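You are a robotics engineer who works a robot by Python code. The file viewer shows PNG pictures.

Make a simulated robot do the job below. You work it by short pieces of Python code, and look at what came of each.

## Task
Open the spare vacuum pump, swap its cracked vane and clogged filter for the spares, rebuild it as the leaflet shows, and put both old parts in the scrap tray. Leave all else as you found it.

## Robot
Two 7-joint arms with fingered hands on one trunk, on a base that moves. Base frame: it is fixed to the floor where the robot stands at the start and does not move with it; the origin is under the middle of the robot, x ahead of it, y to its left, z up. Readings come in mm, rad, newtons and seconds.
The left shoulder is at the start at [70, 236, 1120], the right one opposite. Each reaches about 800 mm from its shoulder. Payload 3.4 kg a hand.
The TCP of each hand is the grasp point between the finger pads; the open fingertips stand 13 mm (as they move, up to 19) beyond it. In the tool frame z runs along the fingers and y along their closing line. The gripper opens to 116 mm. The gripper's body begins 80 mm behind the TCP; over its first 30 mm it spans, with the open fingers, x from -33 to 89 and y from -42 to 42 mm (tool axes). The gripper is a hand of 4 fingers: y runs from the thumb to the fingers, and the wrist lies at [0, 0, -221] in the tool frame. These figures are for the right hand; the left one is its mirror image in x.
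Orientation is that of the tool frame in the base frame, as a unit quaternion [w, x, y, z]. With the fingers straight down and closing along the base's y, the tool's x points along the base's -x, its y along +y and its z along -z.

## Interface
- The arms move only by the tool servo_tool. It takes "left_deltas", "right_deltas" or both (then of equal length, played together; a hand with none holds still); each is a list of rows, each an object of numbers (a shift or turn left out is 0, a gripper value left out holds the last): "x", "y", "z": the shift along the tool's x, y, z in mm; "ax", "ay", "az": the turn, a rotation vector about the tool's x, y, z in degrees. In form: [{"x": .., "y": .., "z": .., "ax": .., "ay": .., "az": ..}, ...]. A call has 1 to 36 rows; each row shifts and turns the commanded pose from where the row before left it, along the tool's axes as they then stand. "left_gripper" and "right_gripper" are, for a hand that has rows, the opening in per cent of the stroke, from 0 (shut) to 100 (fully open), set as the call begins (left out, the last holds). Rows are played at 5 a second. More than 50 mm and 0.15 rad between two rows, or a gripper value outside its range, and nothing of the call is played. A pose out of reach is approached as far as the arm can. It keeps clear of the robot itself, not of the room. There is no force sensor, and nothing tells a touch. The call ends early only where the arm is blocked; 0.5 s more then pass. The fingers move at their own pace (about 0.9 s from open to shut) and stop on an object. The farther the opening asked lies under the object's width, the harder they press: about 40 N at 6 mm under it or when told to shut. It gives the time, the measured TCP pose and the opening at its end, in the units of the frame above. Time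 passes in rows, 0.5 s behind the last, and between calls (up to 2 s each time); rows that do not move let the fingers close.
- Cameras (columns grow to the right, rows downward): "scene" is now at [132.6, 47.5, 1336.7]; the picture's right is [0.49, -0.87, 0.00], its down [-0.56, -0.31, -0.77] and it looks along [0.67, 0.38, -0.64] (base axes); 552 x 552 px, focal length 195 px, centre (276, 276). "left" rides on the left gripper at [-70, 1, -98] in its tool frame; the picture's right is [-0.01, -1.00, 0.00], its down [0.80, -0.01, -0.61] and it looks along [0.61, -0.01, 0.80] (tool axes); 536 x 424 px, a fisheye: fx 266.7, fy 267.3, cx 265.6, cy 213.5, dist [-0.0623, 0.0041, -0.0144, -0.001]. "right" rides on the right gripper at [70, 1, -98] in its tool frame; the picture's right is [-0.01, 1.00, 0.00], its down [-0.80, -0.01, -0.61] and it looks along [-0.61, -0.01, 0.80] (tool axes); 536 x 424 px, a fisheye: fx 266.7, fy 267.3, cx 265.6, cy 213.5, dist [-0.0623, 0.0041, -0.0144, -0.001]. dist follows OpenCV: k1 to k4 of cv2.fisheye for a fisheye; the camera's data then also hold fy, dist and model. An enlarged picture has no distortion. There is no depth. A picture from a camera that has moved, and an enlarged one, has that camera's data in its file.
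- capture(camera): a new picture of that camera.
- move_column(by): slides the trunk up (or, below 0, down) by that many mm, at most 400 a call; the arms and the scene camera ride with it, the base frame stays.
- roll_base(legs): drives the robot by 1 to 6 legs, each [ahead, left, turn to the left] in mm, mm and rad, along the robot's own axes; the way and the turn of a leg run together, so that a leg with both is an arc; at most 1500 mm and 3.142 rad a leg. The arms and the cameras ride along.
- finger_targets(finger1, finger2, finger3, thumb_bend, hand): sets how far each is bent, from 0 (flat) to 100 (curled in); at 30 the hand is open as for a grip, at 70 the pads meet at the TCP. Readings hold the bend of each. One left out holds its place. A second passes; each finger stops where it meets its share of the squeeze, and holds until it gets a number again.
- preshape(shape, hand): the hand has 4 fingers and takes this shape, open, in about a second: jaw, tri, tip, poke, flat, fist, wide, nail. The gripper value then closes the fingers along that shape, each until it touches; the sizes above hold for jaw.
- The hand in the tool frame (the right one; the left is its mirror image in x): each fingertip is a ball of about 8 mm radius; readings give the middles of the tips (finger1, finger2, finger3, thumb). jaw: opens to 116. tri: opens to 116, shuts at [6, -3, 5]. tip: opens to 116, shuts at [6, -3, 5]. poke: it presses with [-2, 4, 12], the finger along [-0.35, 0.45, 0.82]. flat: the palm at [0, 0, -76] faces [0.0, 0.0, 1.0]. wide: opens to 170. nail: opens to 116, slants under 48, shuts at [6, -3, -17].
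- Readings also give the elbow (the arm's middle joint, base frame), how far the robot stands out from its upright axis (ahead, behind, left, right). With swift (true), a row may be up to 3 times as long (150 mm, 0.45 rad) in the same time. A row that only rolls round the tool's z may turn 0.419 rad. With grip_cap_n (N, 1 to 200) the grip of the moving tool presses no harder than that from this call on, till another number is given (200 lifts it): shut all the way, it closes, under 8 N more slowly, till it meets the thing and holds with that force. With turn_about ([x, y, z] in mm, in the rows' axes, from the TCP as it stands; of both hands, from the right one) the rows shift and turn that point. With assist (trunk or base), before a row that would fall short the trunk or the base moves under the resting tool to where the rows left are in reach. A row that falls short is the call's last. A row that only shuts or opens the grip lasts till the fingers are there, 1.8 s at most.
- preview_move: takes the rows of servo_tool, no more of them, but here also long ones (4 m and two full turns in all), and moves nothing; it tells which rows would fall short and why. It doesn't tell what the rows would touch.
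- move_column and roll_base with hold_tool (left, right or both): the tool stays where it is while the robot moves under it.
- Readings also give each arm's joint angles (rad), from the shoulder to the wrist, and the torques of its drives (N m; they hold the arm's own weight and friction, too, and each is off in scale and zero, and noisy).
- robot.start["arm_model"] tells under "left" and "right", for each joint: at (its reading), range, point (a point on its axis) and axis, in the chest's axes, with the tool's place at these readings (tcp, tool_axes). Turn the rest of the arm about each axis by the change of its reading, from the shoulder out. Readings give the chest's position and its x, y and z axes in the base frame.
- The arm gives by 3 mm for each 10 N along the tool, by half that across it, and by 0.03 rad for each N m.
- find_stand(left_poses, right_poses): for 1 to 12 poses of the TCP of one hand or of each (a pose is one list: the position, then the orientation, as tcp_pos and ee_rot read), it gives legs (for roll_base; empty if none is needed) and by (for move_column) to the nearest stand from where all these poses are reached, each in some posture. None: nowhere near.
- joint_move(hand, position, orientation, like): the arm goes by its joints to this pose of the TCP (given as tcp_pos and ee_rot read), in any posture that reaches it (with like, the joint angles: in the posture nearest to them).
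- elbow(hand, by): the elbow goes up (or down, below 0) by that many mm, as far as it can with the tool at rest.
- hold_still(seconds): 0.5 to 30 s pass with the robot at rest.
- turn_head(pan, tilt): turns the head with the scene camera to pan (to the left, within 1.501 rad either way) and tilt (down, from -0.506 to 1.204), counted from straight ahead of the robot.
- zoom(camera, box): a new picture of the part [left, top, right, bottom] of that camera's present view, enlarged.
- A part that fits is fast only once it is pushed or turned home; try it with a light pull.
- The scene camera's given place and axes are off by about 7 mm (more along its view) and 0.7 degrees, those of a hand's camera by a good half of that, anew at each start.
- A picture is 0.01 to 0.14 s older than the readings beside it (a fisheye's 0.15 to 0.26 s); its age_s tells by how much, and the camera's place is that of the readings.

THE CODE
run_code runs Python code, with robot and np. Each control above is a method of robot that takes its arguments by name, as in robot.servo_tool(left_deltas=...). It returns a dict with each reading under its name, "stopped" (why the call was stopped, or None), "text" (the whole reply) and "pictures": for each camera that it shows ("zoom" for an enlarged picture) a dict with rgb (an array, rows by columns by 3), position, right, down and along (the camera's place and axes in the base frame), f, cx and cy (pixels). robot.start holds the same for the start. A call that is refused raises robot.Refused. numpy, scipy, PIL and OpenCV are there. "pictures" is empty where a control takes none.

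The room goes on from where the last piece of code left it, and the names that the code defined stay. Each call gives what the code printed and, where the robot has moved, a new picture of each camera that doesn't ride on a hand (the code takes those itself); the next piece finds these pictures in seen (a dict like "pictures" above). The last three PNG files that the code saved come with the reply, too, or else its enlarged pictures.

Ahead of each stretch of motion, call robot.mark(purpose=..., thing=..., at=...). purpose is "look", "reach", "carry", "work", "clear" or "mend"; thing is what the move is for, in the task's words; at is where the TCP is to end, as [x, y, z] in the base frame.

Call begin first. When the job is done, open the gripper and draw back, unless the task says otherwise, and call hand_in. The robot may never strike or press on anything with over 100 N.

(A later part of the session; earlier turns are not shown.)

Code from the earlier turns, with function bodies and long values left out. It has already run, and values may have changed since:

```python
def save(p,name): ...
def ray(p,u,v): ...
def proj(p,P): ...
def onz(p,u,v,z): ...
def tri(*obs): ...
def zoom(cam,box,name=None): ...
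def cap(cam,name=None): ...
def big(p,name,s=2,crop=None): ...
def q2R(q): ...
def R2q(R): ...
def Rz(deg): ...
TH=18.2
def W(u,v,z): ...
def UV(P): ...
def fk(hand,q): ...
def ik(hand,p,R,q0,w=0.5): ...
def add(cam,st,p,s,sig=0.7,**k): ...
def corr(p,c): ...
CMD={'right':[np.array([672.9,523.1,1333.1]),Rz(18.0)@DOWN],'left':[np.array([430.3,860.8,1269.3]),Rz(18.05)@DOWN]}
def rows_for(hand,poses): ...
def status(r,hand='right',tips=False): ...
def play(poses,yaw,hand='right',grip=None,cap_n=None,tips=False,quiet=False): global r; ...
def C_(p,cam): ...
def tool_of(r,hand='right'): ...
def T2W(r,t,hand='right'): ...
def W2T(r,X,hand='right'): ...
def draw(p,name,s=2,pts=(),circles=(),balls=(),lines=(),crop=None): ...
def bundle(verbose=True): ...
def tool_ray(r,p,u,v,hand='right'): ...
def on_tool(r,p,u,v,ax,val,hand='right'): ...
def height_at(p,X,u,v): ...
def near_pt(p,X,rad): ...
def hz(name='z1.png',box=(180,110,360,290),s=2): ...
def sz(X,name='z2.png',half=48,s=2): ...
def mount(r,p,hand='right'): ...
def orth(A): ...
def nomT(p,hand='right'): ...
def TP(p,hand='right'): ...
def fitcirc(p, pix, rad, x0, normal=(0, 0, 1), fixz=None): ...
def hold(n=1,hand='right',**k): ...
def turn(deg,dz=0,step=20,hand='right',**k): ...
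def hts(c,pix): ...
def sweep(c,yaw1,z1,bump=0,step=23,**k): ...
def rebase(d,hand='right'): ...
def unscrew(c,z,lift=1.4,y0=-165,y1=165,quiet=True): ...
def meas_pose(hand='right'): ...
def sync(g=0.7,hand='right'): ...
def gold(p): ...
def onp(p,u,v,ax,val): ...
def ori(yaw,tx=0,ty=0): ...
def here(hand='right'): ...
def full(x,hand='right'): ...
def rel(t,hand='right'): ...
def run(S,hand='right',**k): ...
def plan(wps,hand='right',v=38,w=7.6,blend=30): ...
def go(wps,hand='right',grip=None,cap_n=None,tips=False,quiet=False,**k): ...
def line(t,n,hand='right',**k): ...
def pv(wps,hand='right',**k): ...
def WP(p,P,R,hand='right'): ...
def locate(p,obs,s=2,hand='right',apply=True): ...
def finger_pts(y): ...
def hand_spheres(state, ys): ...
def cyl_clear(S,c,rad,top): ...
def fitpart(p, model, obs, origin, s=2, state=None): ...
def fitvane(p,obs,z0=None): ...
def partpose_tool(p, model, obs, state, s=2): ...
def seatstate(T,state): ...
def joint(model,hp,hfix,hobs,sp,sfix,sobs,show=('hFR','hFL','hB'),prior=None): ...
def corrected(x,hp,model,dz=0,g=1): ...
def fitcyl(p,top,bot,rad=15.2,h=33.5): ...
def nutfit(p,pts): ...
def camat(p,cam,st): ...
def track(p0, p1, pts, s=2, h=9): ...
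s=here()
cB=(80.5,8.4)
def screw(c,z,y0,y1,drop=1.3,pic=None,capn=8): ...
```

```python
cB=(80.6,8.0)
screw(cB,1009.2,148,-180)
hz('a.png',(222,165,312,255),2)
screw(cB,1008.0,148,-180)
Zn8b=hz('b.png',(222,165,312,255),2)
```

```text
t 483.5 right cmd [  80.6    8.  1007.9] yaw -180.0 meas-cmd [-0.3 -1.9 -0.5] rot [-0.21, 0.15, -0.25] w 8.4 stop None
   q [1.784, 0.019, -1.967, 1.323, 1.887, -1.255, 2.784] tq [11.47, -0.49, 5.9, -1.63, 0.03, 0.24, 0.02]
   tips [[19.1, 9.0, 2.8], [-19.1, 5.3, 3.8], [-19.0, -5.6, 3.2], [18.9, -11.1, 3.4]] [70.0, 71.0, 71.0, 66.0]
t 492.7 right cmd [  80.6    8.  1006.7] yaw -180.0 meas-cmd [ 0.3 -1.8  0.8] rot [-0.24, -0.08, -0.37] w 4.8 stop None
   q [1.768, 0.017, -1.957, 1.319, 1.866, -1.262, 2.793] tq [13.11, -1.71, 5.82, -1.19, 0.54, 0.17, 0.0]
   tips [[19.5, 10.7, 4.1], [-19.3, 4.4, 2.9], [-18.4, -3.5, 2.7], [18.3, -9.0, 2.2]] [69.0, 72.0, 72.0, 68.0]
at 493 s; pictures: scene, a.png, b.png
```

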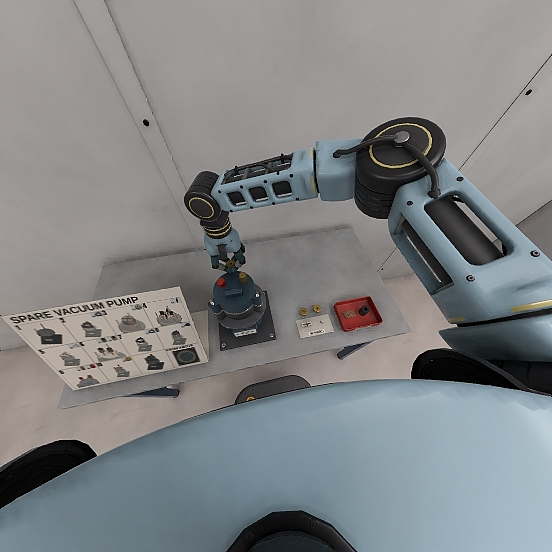

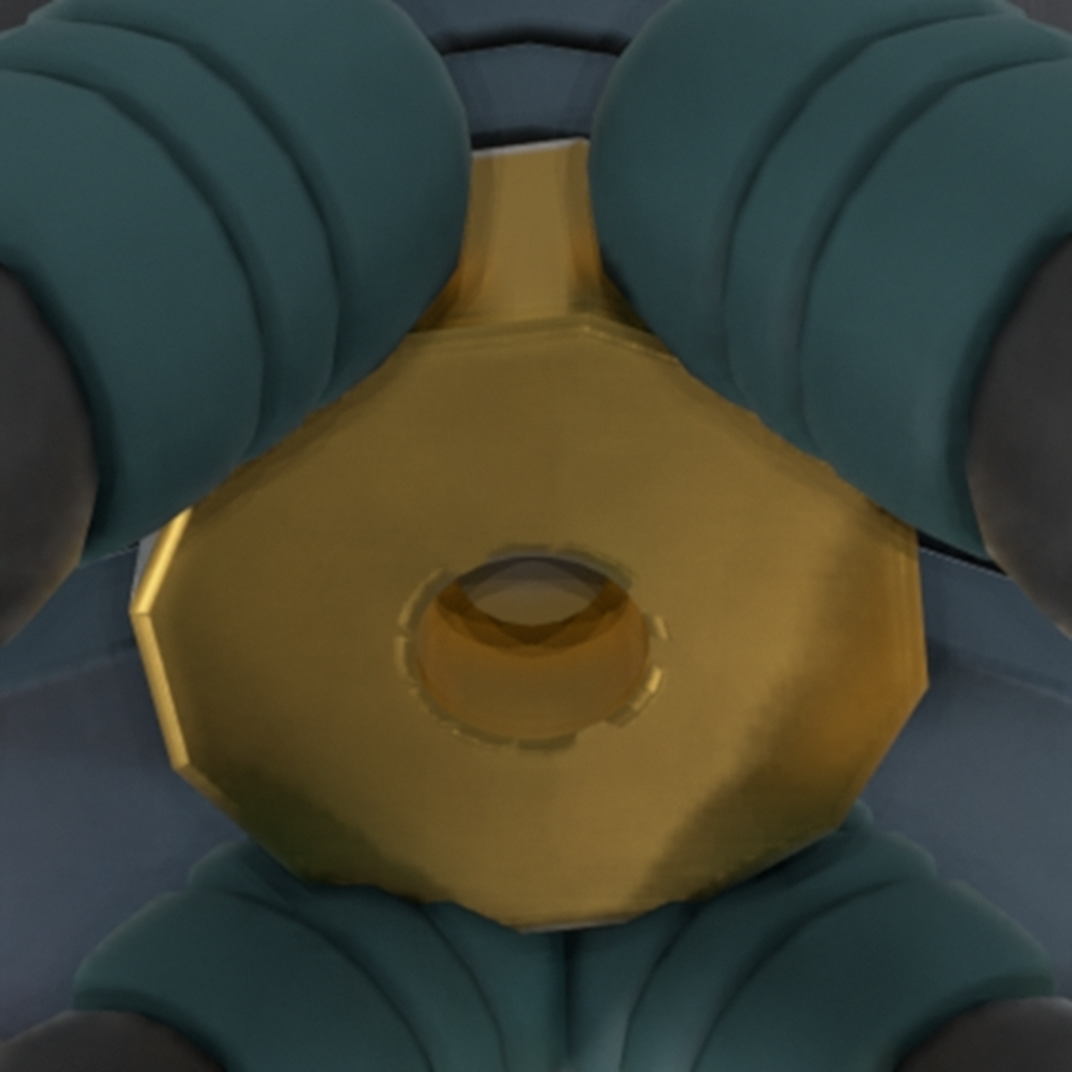

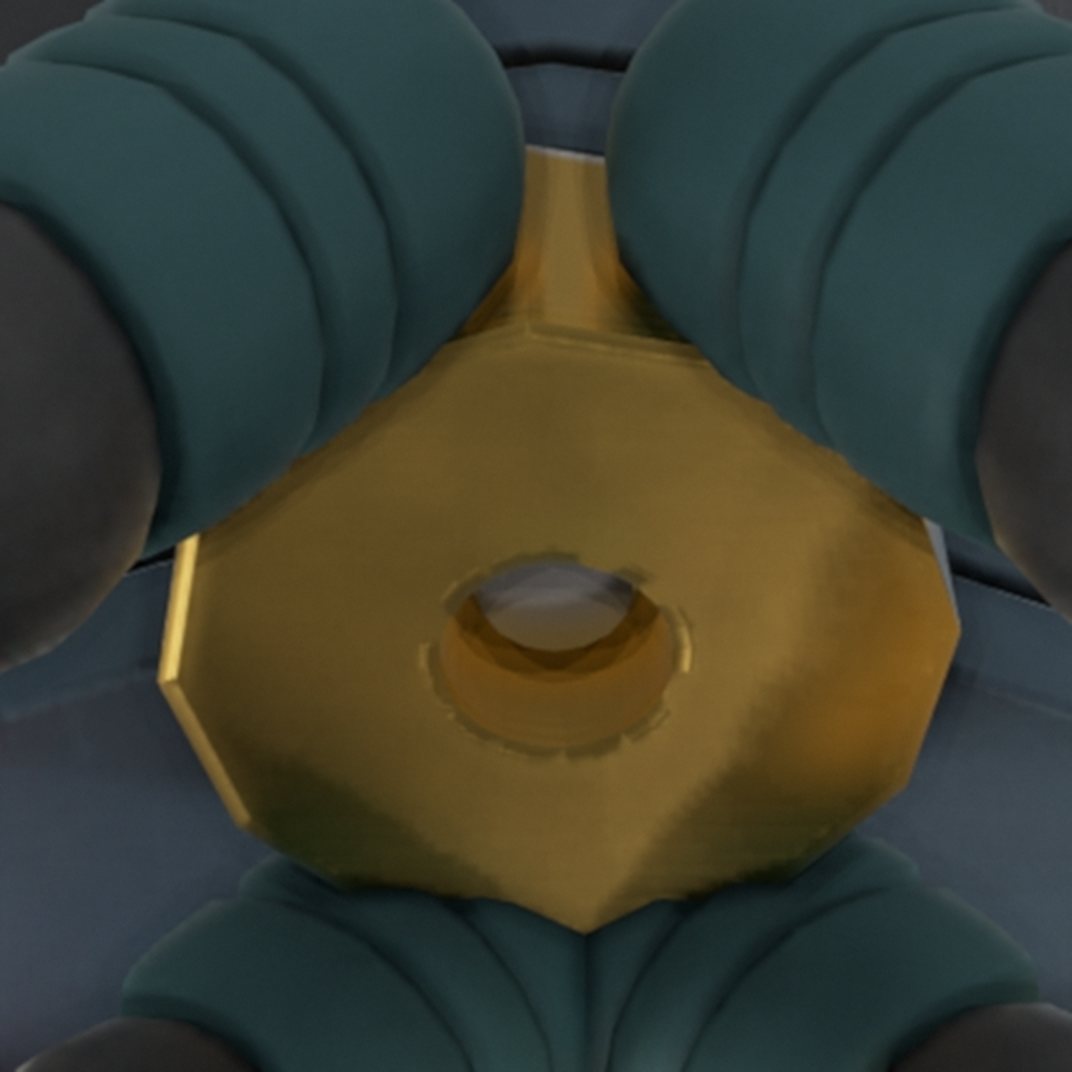

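```python
screw(cB,1006.9,148,-15,drop=0.6)
Zn9a=hz('a.png',(222,165,312,255),2)
r=sweep(cB,-75,1006.0,tips=True,step=15)
Zn9b=hz('b.png',(222,165,312,255),2)
```

```text
t 500.2 right cmd [  80.6    8.  1006.3] yaw -15.0 meas-cmd [ 2.4 -0.7 -1.5] rot [-0.1, -0.33, 0.01] w 7.8 stop None
   q [1.635, 0.054, -1.806, 1.312, 1.686, -1.361, -0.07] tq [13.19, -2.45, 7.33, -0.24, 0.6, 0.13, -0.03]
   tips [[19.3, 9.8, 2.6], [-18.6, 6.7, 3.3], [-18.9, -6.1, 4.2], [19.5, -11.5, 3.0]] [69.0, 71.0, 71.0, 66.0]
t 501.8 right cmd [  80.6    8.  1006. ] yaw -75.0 meas-cmd [ 1.1 -3.  -1.8] rot [-0.33, -0.15, -0.07] w 7.9 stop None
   q [1.676, 0.045, -1.843, 1.318, 1.735, -1.344, 0.977] tq [12.78, -3.34, 7.62, 0.11, 0.9, 0.84, -0.02]
   tips [[19.3, 9.8, 2.6], [-19.3, 7.1, 3.9], [-19.5, -5.0, 3.7], [19.5, -11.5, 3.0]] [69.0, 71.0, 71.0, 67.0]
at 502 s; pictures: scene, a.png, b.png
```

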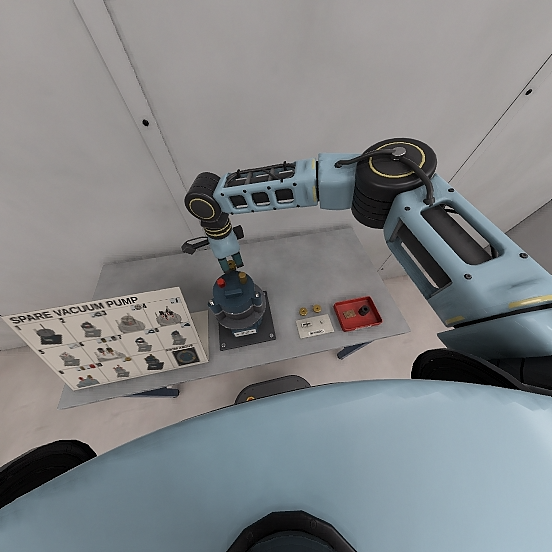

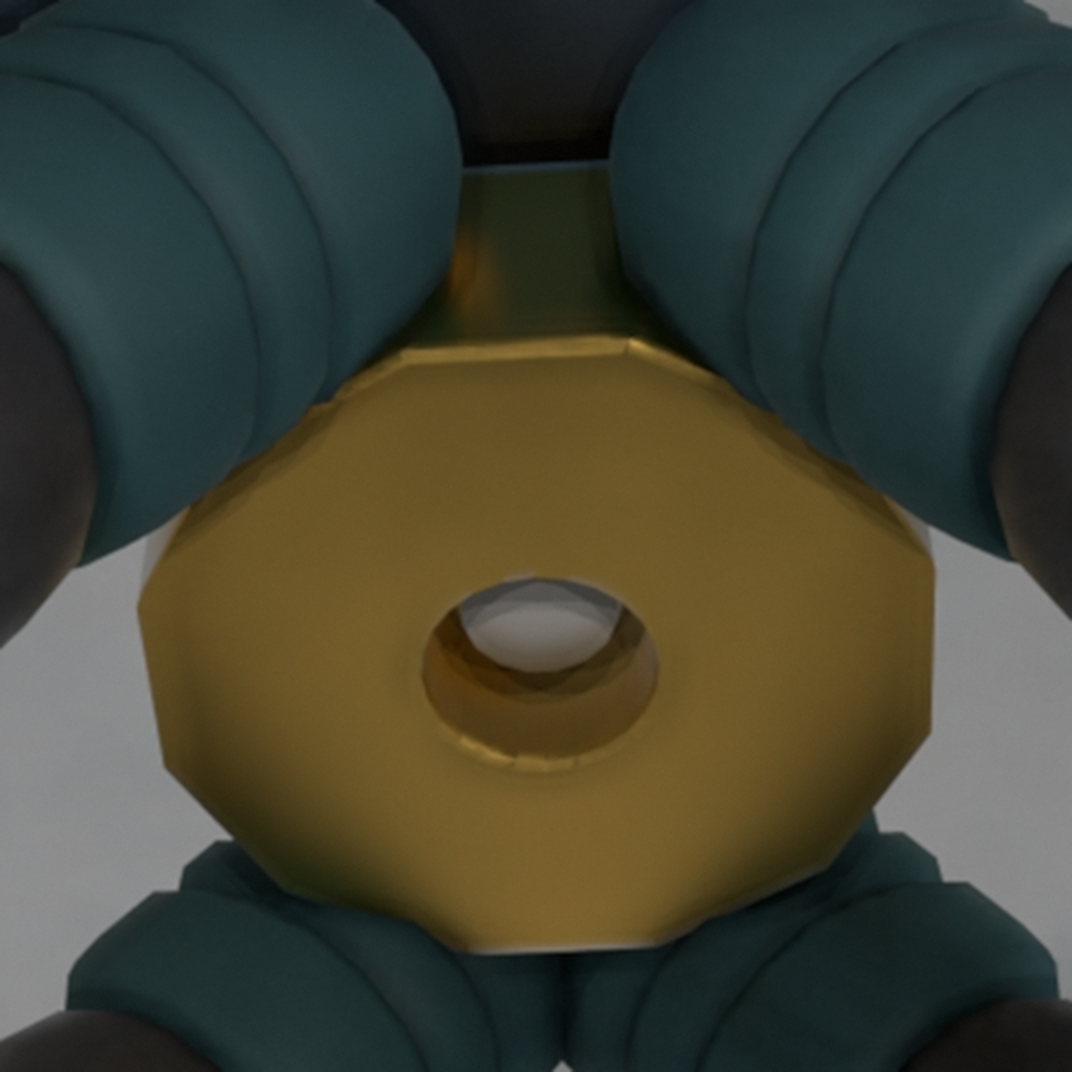

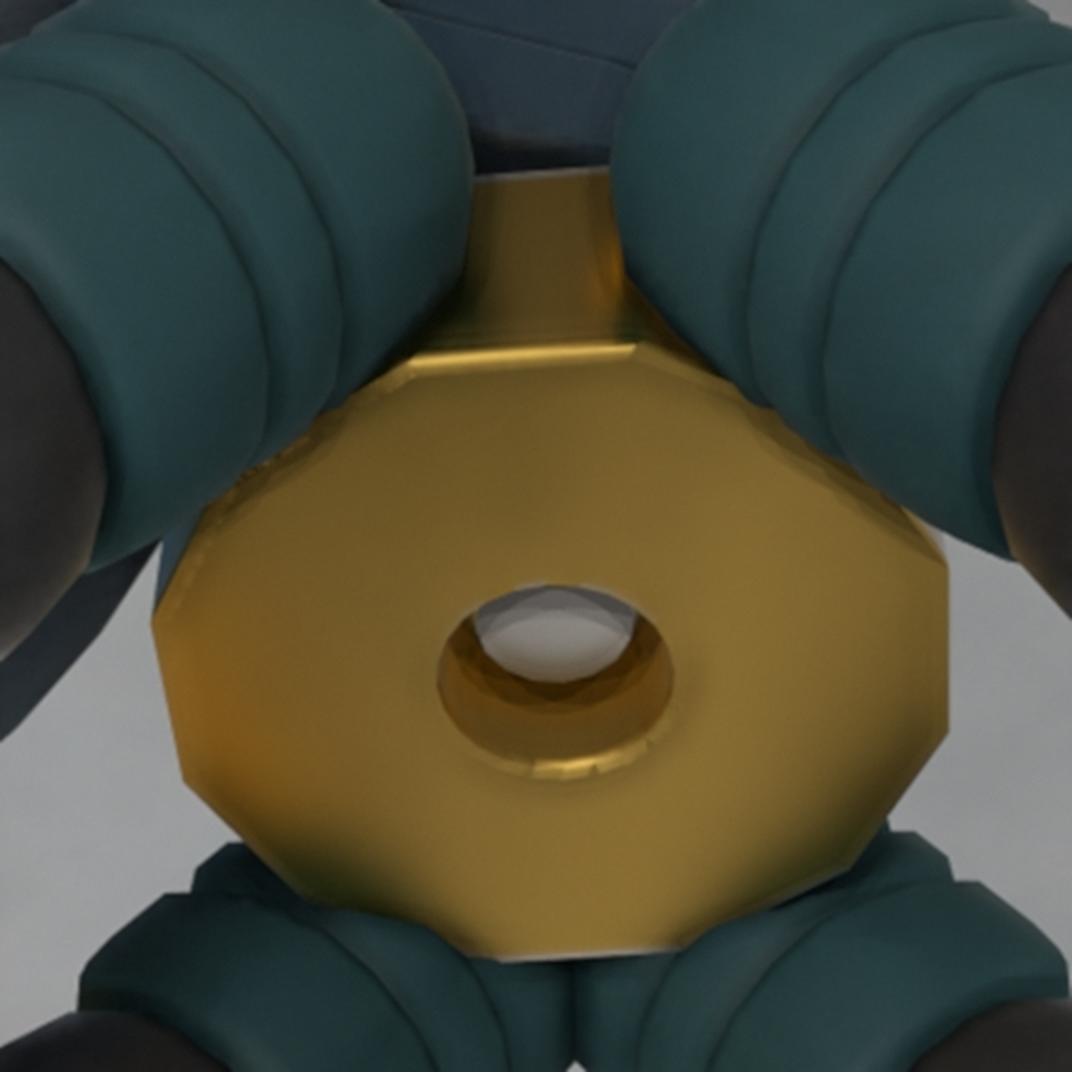

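```python
r=sweep((80.7,7.7),-120,1005.6,tips=True,step=12)
Zn9c=hz('a.png',(222,165,312,255),2)
```

```text
t 503.5 right cmd [  80.7    7.7 1005.6] yaw -120.0 meas-cmd [-1.1 -3.  -1.2] rot [-0.21, -0.08, -0.22] w 7.5 stop None
   q [1.688, 0.042, -1.871, 1.321, 1.758, -1.319, 1.763] tq [12.12, -1.08, 6.56, -0.48, 0.57, 0.2, 0.12]
   tips [[19.3, 9.8, 2.6], [-19.3, 7.1, 3.9], [-18.5, -4.2, 3.1], [17.8, -10.3, 3.1]] [70.0, 70.0, 72.0, 67.0]
at 503 s; pictures: scene, a.png
```

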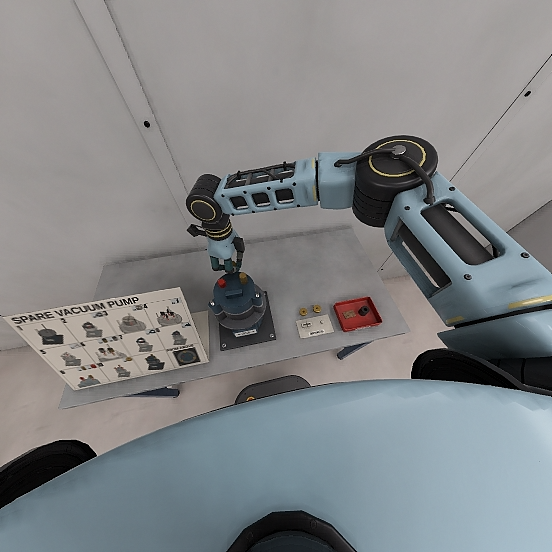

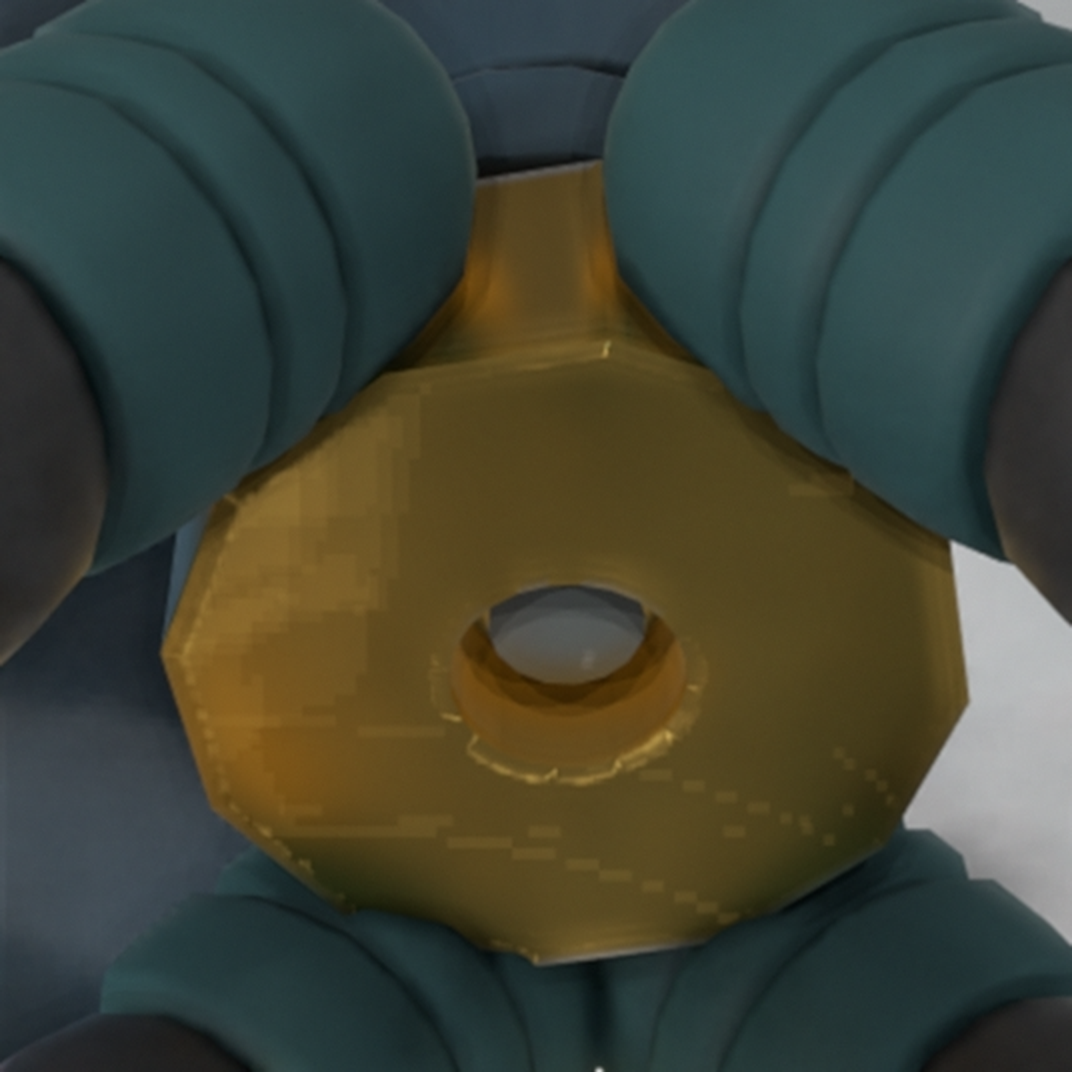

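```python
r=sweep((80.7,7.7),-140,1005.6,tips=True,step=8)
Zn9d=hz('a.png',(222,165,312,255),2)
def nutang(p,pts):
    t=TP(p); c,res=fitcirc(t,np.array(pts)/2,15,(0,0,0)); a=[np.degrees(np.arctan2(*(onz(t,u/2,v/2,c[2])-c)[[1,0]])) for u,v in pts]
    m=np.degrees(np.angle(np.mean(np.exp(1j*np.radians(np.array(a)*12)))))/12; return c,m
print(nutang(Zn9a,[(402,350),(630,337),(934,568),(931,731),(659,946),(455,953),(165,768),(138,607)]))
print(nutang(Zn9b,[(411,357),(636,344),(948,566),(948,732),(680,950),(476,962),(184,780),(151,622)]))
print(nutang(Zn9c,[(607,342),(969,700),(538,965),(212,808),(162,655),(223,494)]))
```

```text
t 504.8 right cmd [  80.7    7.7 1005.6] yaw -140.0 meas-cmd [ 0.6 -0.9 -1.5] rot [0.09, 0.13, 0.11] w 7.4 stop None
   q [1.688, 0.045, -1.869, 1.321, 1.761, -1.314, 2.105] tq [13.26, -1.12, 7.21, -0.51, 0.67, 0.22, 0.15]
   tips [[20.0, 9.4, 3.2], [-19.2, 7.5, 4.0], [-18.5, -4.2, 3.1], [17.8, -10.3, 3.1]] [70.0, 70.0, 72.0, 67.0]
(array([ 1.4, -0.4, -4.2]), np.float64(12.409710925375078))
(array([ 1.3,  0.1, -4.5]), np.float64(11.175671230739871))
(array([ 1. ,  0.6, -4.1]), np.float64(5.1760852756891165))
at 505 s; pictures: scene, a.png
```

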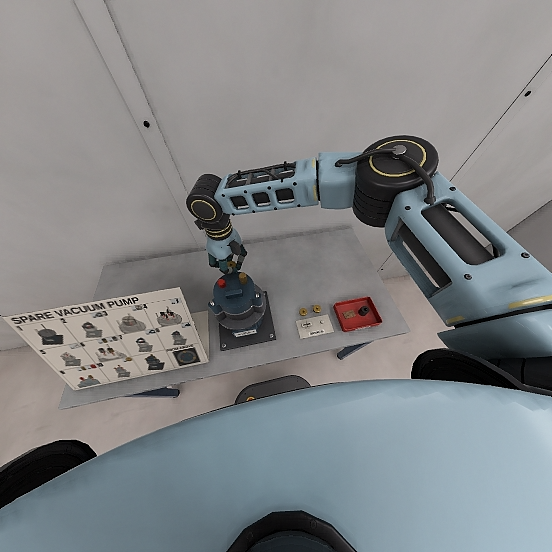

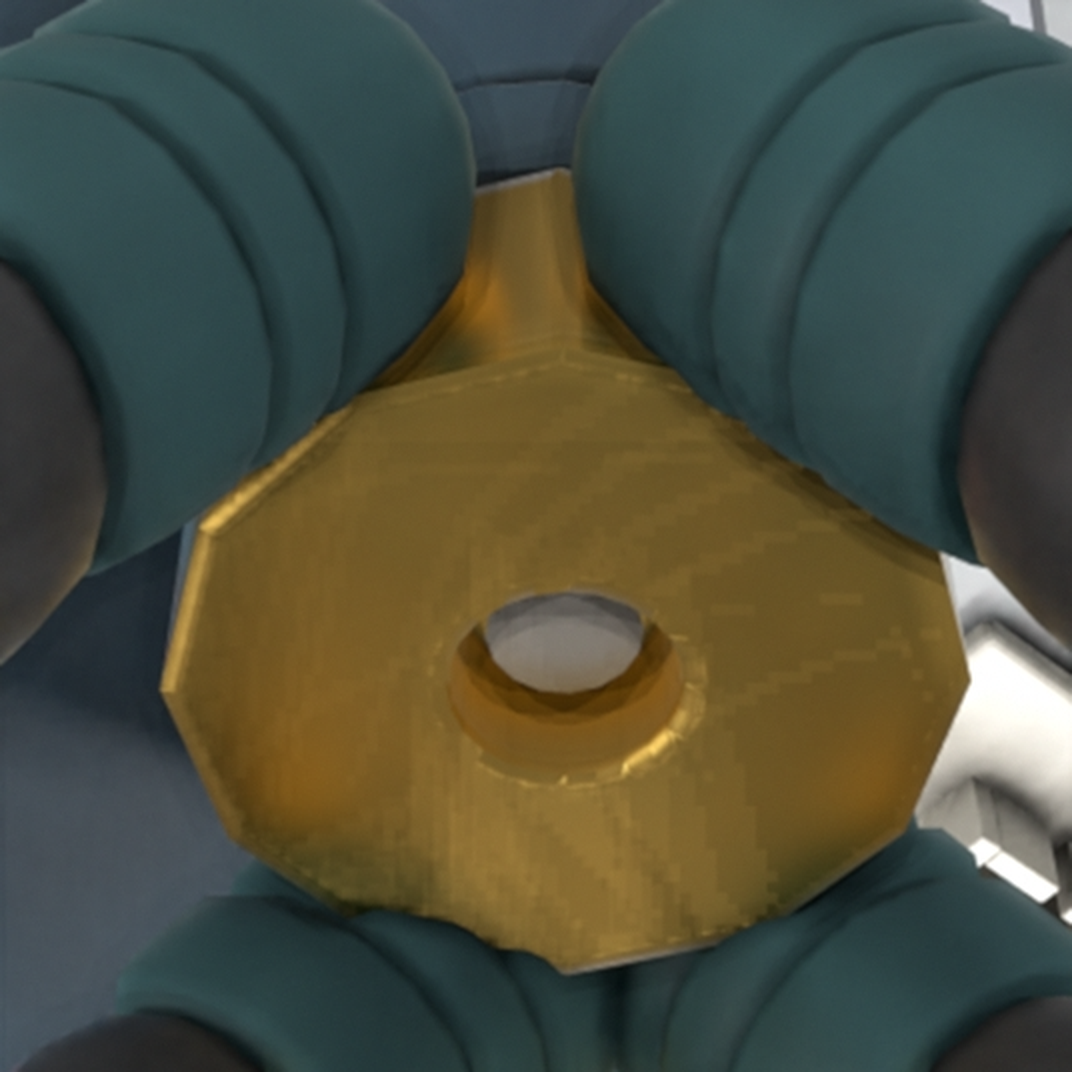

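```python
print(nutang(Zn9d,[(566,350),(971,680),(567,975),(228,840),(161,690),(200,525),(904,832)]))
r=sweep((80.7,7.7),-165,1005.5,tips=True,step=8)
Zn9e=hz('a.png',(222,165,312,255),2)
```

```text
(array([ 0.9,  0.5, -4.6]), np.float64(0.12308385387192977))
t 506.2 right cmd [  80.7    7.7 1005.5] yaw -165.0 meas-cmd [ 0.6 -1.4 -1.9] rot [-0.23, 0.12, 0.3] w 7.2 stop None
   q [1.731, 0.031, -1.909, 1.316, 1.817, -1.297, 2.525] tq [13.05, -2.03, 7.25, -1.6, 0.73, 0.43, 0.23]
   tips [[19.2, 6.5, 1.8], [-19.2, 7.5, 4.0], [-19.2, 0.9, 1.4], [19.4, -11.6, 2.6]] [71.0, 70.0, 75.0, 67.0]
at 506 s; pictures: scene, a.png
```

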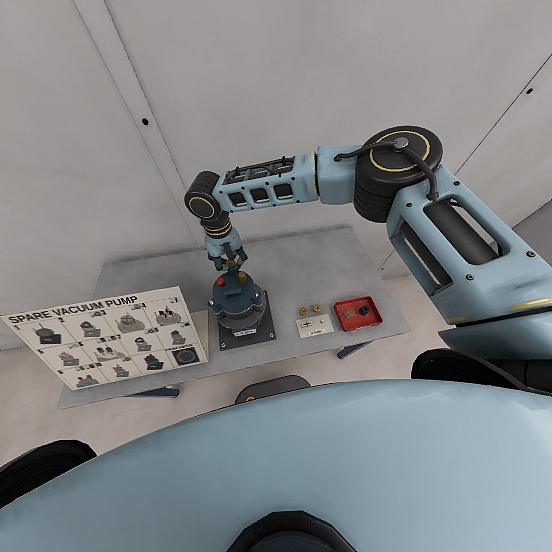

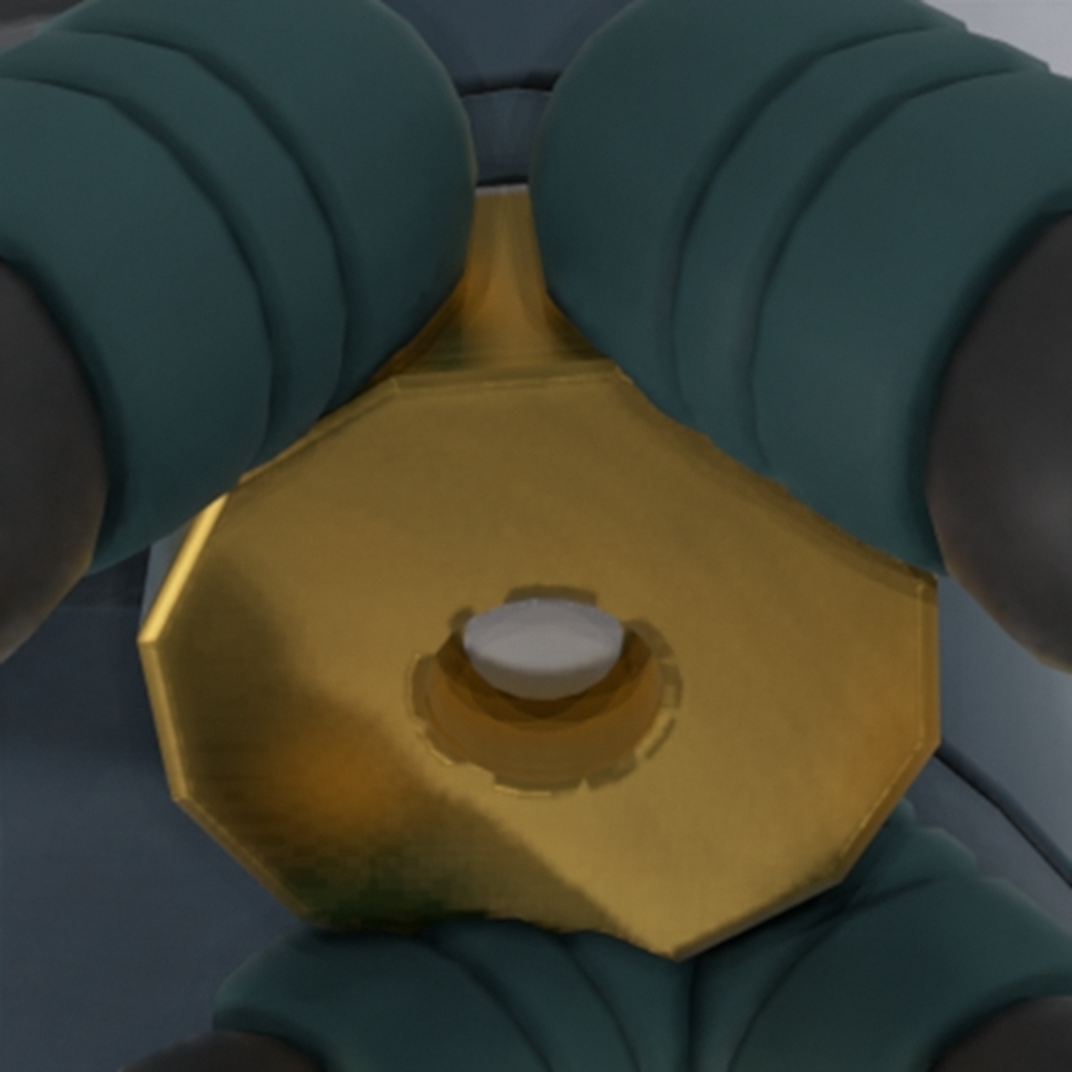

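```python
print(nutang(Zn9e,[(393,378),(615,361),(937,574),(940,745),(839,884),(678,963),(174,800),(139,640)]))
r=hold(2,grip=0,cap_n=14,quiet=True)
r=sweep((80.7,7.7),-180,1005.5,tips=True,step=6)
Zn9f=hz('a.png',(222,165,312,255),2)
```

```text
(array([ 0.9, -0.3, -5. ]), np.float64(10.134259798986031))
t 508.4 right cmd [  80.7    7.7 1005.5] yaw -180.0 meas-cmd [ 1.2 -1.2 -2.2] rot [-0.02, -0.11, -0.25] w 1.9 stop None
   q [1.738, 0.031, -1.915, 1.325, 1.819, -1.288, 2.803] tq [13.21, -1.86, 7.07, -0.33, 0.79, 0.7, 0.05]
   tips [[18.9, 3.2, 1.3], [-19.2, 2.4, 4.4], [-18.8, 1.9, 0.3], [20.1, -2.0, 0.2]] [73.0, 72.0, 75.0, 80.0]
at 508 s; pictures: scene, a.png
```

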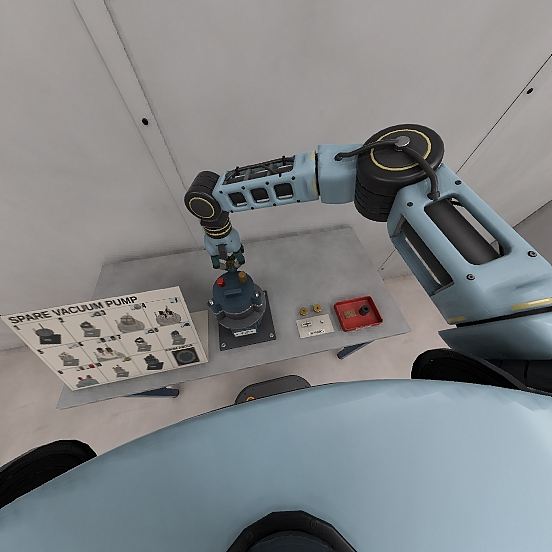

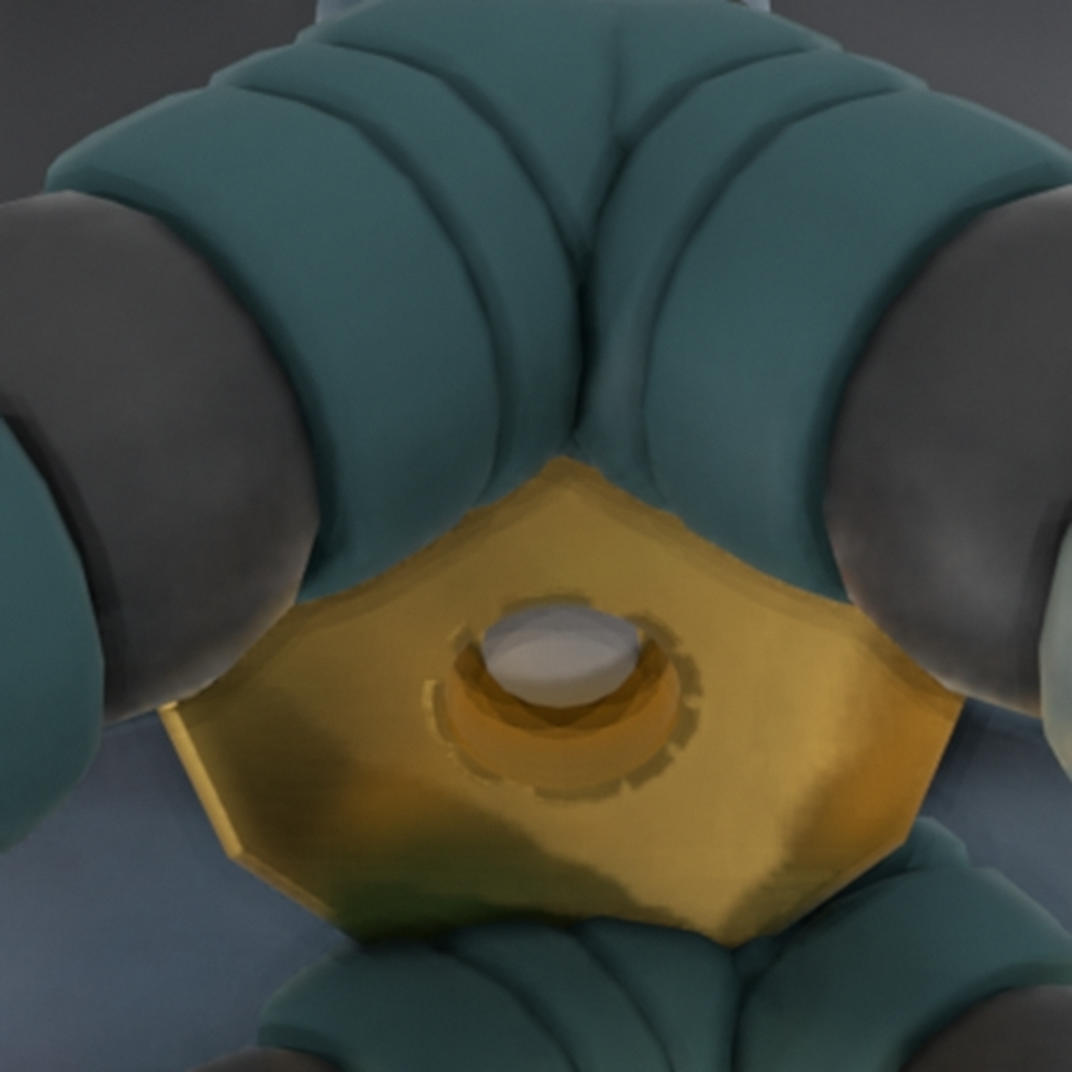

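```python
print(nutang(Zn9f,[(905,841),(232,856),(160,708)]))
r=run([(80.7,7.7,z,-180,0,0) for z in (1007,1008.5,1009.5)],tips=True)
robot.mark(purpose='clear',thing='brass nut (back)',at=W(80.7,7.7,1045).tolist())
r=hold(4,grip=17,cap_n=8,tips=True)
Zn10=hz('a.png',(222,165,312,255),2)
Zn10s=sz(W(70,8,1000),'b.png',half=24)
```

```text
(array([ 0.6,  0.4, -4.9]), np.float64(-0.8891828151618859))
t 509.2 right cmd [  80.7    7.7 1009.5] yaw -180.0 meas-cmd [-0.4 -1.  -4. ] rot [-0.02, -0.11, -0.25] w 0.0 stop None
   q [1.738, 0.031, -1.911, 1.323, 1.82, -1.292, 2.801] tq [15.19, -0.55, 7.75, -1.37, 0.46, 0.29, -0.04]
   tips [[19.1, 5.0, 2.7], [-18.8, 7.9, 5.8], [-19.3, 3.2, 0.8], [19.4, -0.4, 0.0]] [72.0, 70.0, 75.0, 77.0]
t 511.0 right cmd [  80.7    7.7 1009.5] yaw -180.0 meas-cmd [ 0.1  1.1 -1.4] rot [-0.04, -0.23, -0.14] w 19.3 stop None
   q [1.742, 0.033, -1.908, 1.323, 1.822, -1.295, 2.798] tq [12.86, 0.42, 5.69, -1.27, -0.14, 0.15, -0.12]
   tips [[18.9, 18.5, 5.8], [-19.5, 17.4, 3.7], [-19.1, -18.2, 5.2], [19.0, -18.2, 5.0]] [63.0, 63.0, 63.0, 63.0]
at 511 s; pictures: scene, a.png, b.png
```

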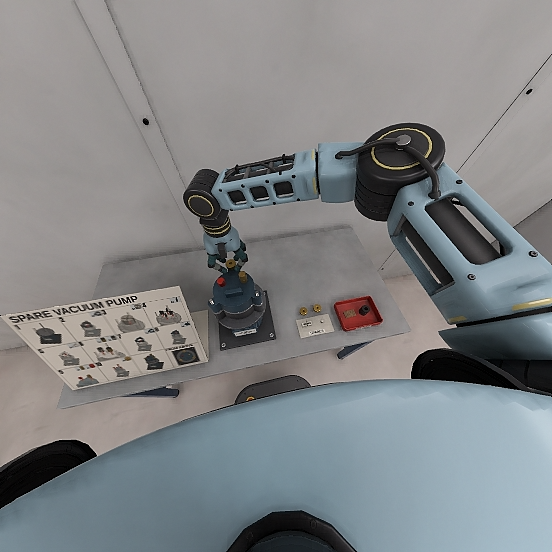

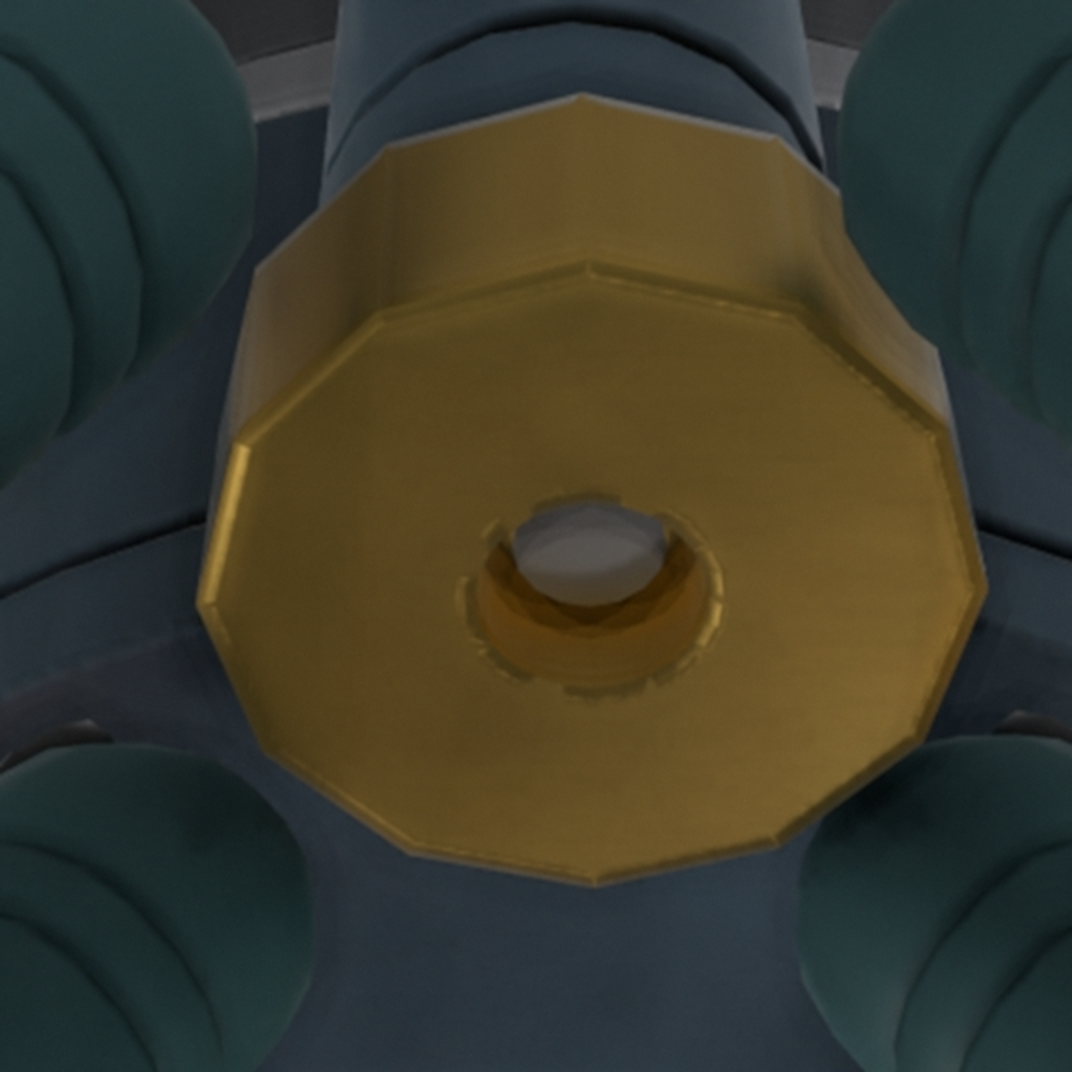

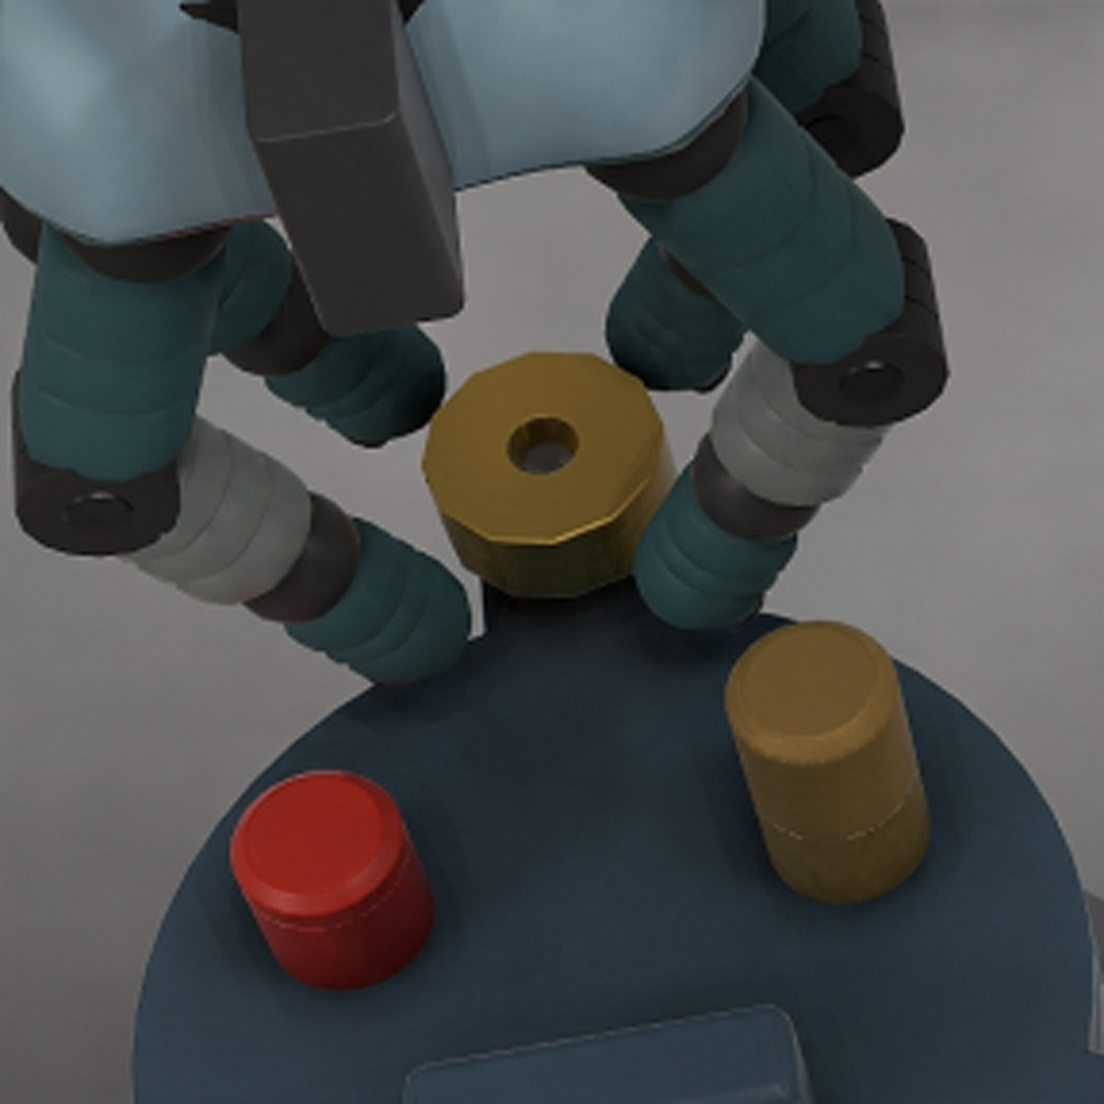

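```python
r=go([(80.7,7.7,1030)],v=16,quiet=True)
robot.mark(purpose='reach',thing='brass nut (front left)',at=W(-10,-213,757).tolist())
r=go([(80,0,1060,-165,0,0),(25,-170,1055,-80,0,0),(-10,-213,880,15,0,0),(-10,-213,784)],w=13,blend=40,tips=True)
Zm0=hz('a.png',(200,110,335,245),2)
```

```text
Traceback (most recent call last):
  File "code167", line 3, in <module>
    r=go([(80,0,1060,-165,0,0),(25,-170,1055,-80,0,0),(-10,-213,880,15,0,0),(-10,-213,784)],w=13,blend=40,tips=True)
  File "code58", line 34, in go
    return run(plan(wps,hand,**k),hand,grip=grip,cap_n=cap_n,tips=tips,quiet=quiet)
  File "code58", line 13, in run
    out=play([(W(*o[:3]),ori(*o[3:])) for o in part],float(part[-1,3]),hand,**k); k.pop('grip',None)
  File "code16", line 23, in play
    r=robot.servo_tool(**kw)
Refused: row 2 steps farther than a row can; nothing moved
at 512 s; pictures: scene
```

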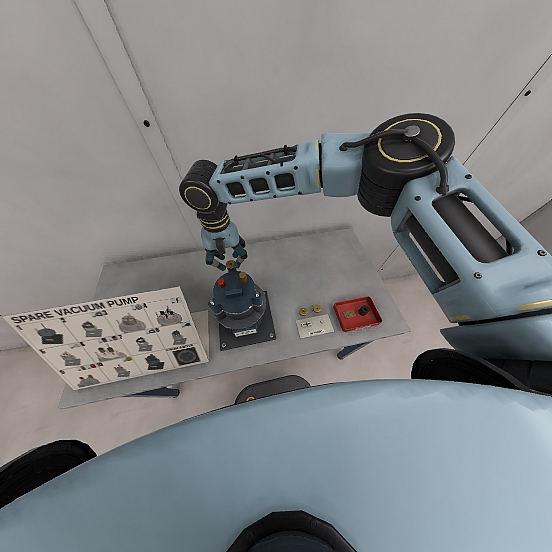

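```python
r=go([(80,0,1060,-168,0,0),(25,-170,1055,-100,0,0),(-10,-213,880,-15,0,0),(-10,-213,784,15,0,0)],w=8.3,blend=40,tips=True)
Zm0=hz('a.png',(200,110,335,245),2)
```

```text
t 518.2 right cmd [ -10. -213.  784.] yaw 15.0 meas-cmd [-1.6 -1.4 -1.7] rot [-0.11, 0.12, 0.15] w 19.2 stop None
   q [1.353, 0.661, -2.185, 1.765, 1.182, -0.895, -0.539] tq [9.63, -1.03, 5.12, 0.69, -0.04, 0.19, -0.14]
   tips [[18.9, 18.5, 5.8], [-19.5, 17.4, 3.7], [-19.1, -18.2, 5.2], [19.0, -18.2, 5.0]] [63.0, 63.0, 63.0, 63.0]
at 518 s; pictures: scene, a.png
```

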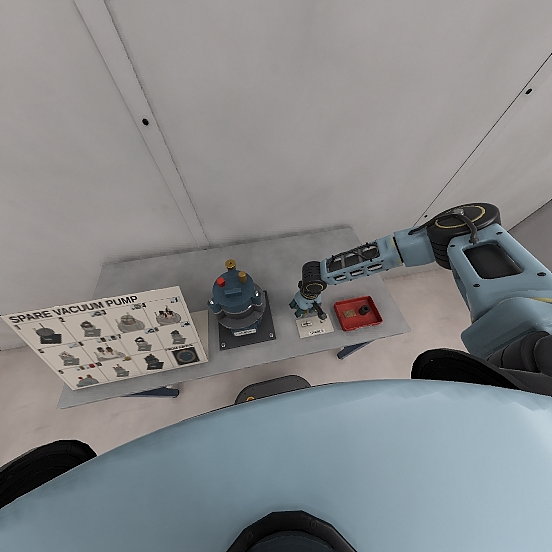

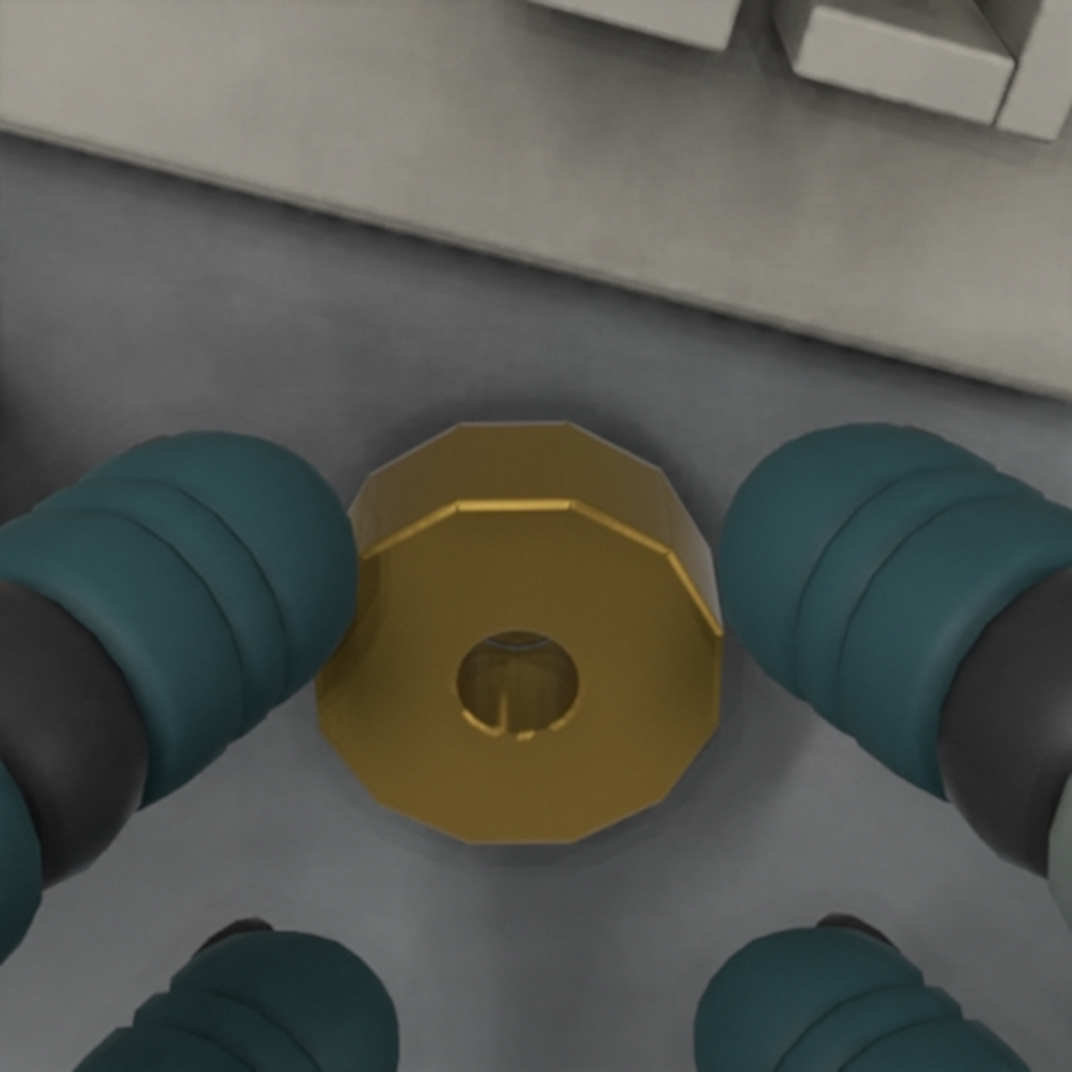

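```python
c=nutfit(Zm0,[(456,502),(575,500),(671,552),(724,632),(720,725),(664,802),(577,843),(471,844),(380,804),(320,729),(361,556)])
d=Rz(-TH)@CMD['right'][1]@(c-np.array([0.8,0.2,-3.0])); print(d, here()[:3]+d)
t=here()[:3]+d*[0.7,0.7,1]; t[2]=np.clip(t[2],757.3,760)
r=go([(t[0],t[1],778),t],v=12,blend=4)
Zm1=hz('a.png',(200,130,335,265),2)
```

```text
nut [-1.8 -1.3 22.4] [ 0.1  0.1 -0.1 -0.1 -0.   0.1  0.1 -0.  -0.1 -0.  -0. ]
[  2.9  -0.8 -25.4] [  -7.1 -213.8  758.6]
t 519.5 right cmd [  -8.  -213.6  758.6] yaw 15.0 meas-cmd [-1.2  0.   0.6] rot [0.01, 0.34, 0.15] w 19.7 stop None
   q [1.293, 0.616, -2.18, 1.67, 1.183, -0.857, -0.565] tq [9.76, -0.32, 4.31, -0.45, -0.34, 0.29, -0.06]
at 519 s; pictures: scene, a.png
```

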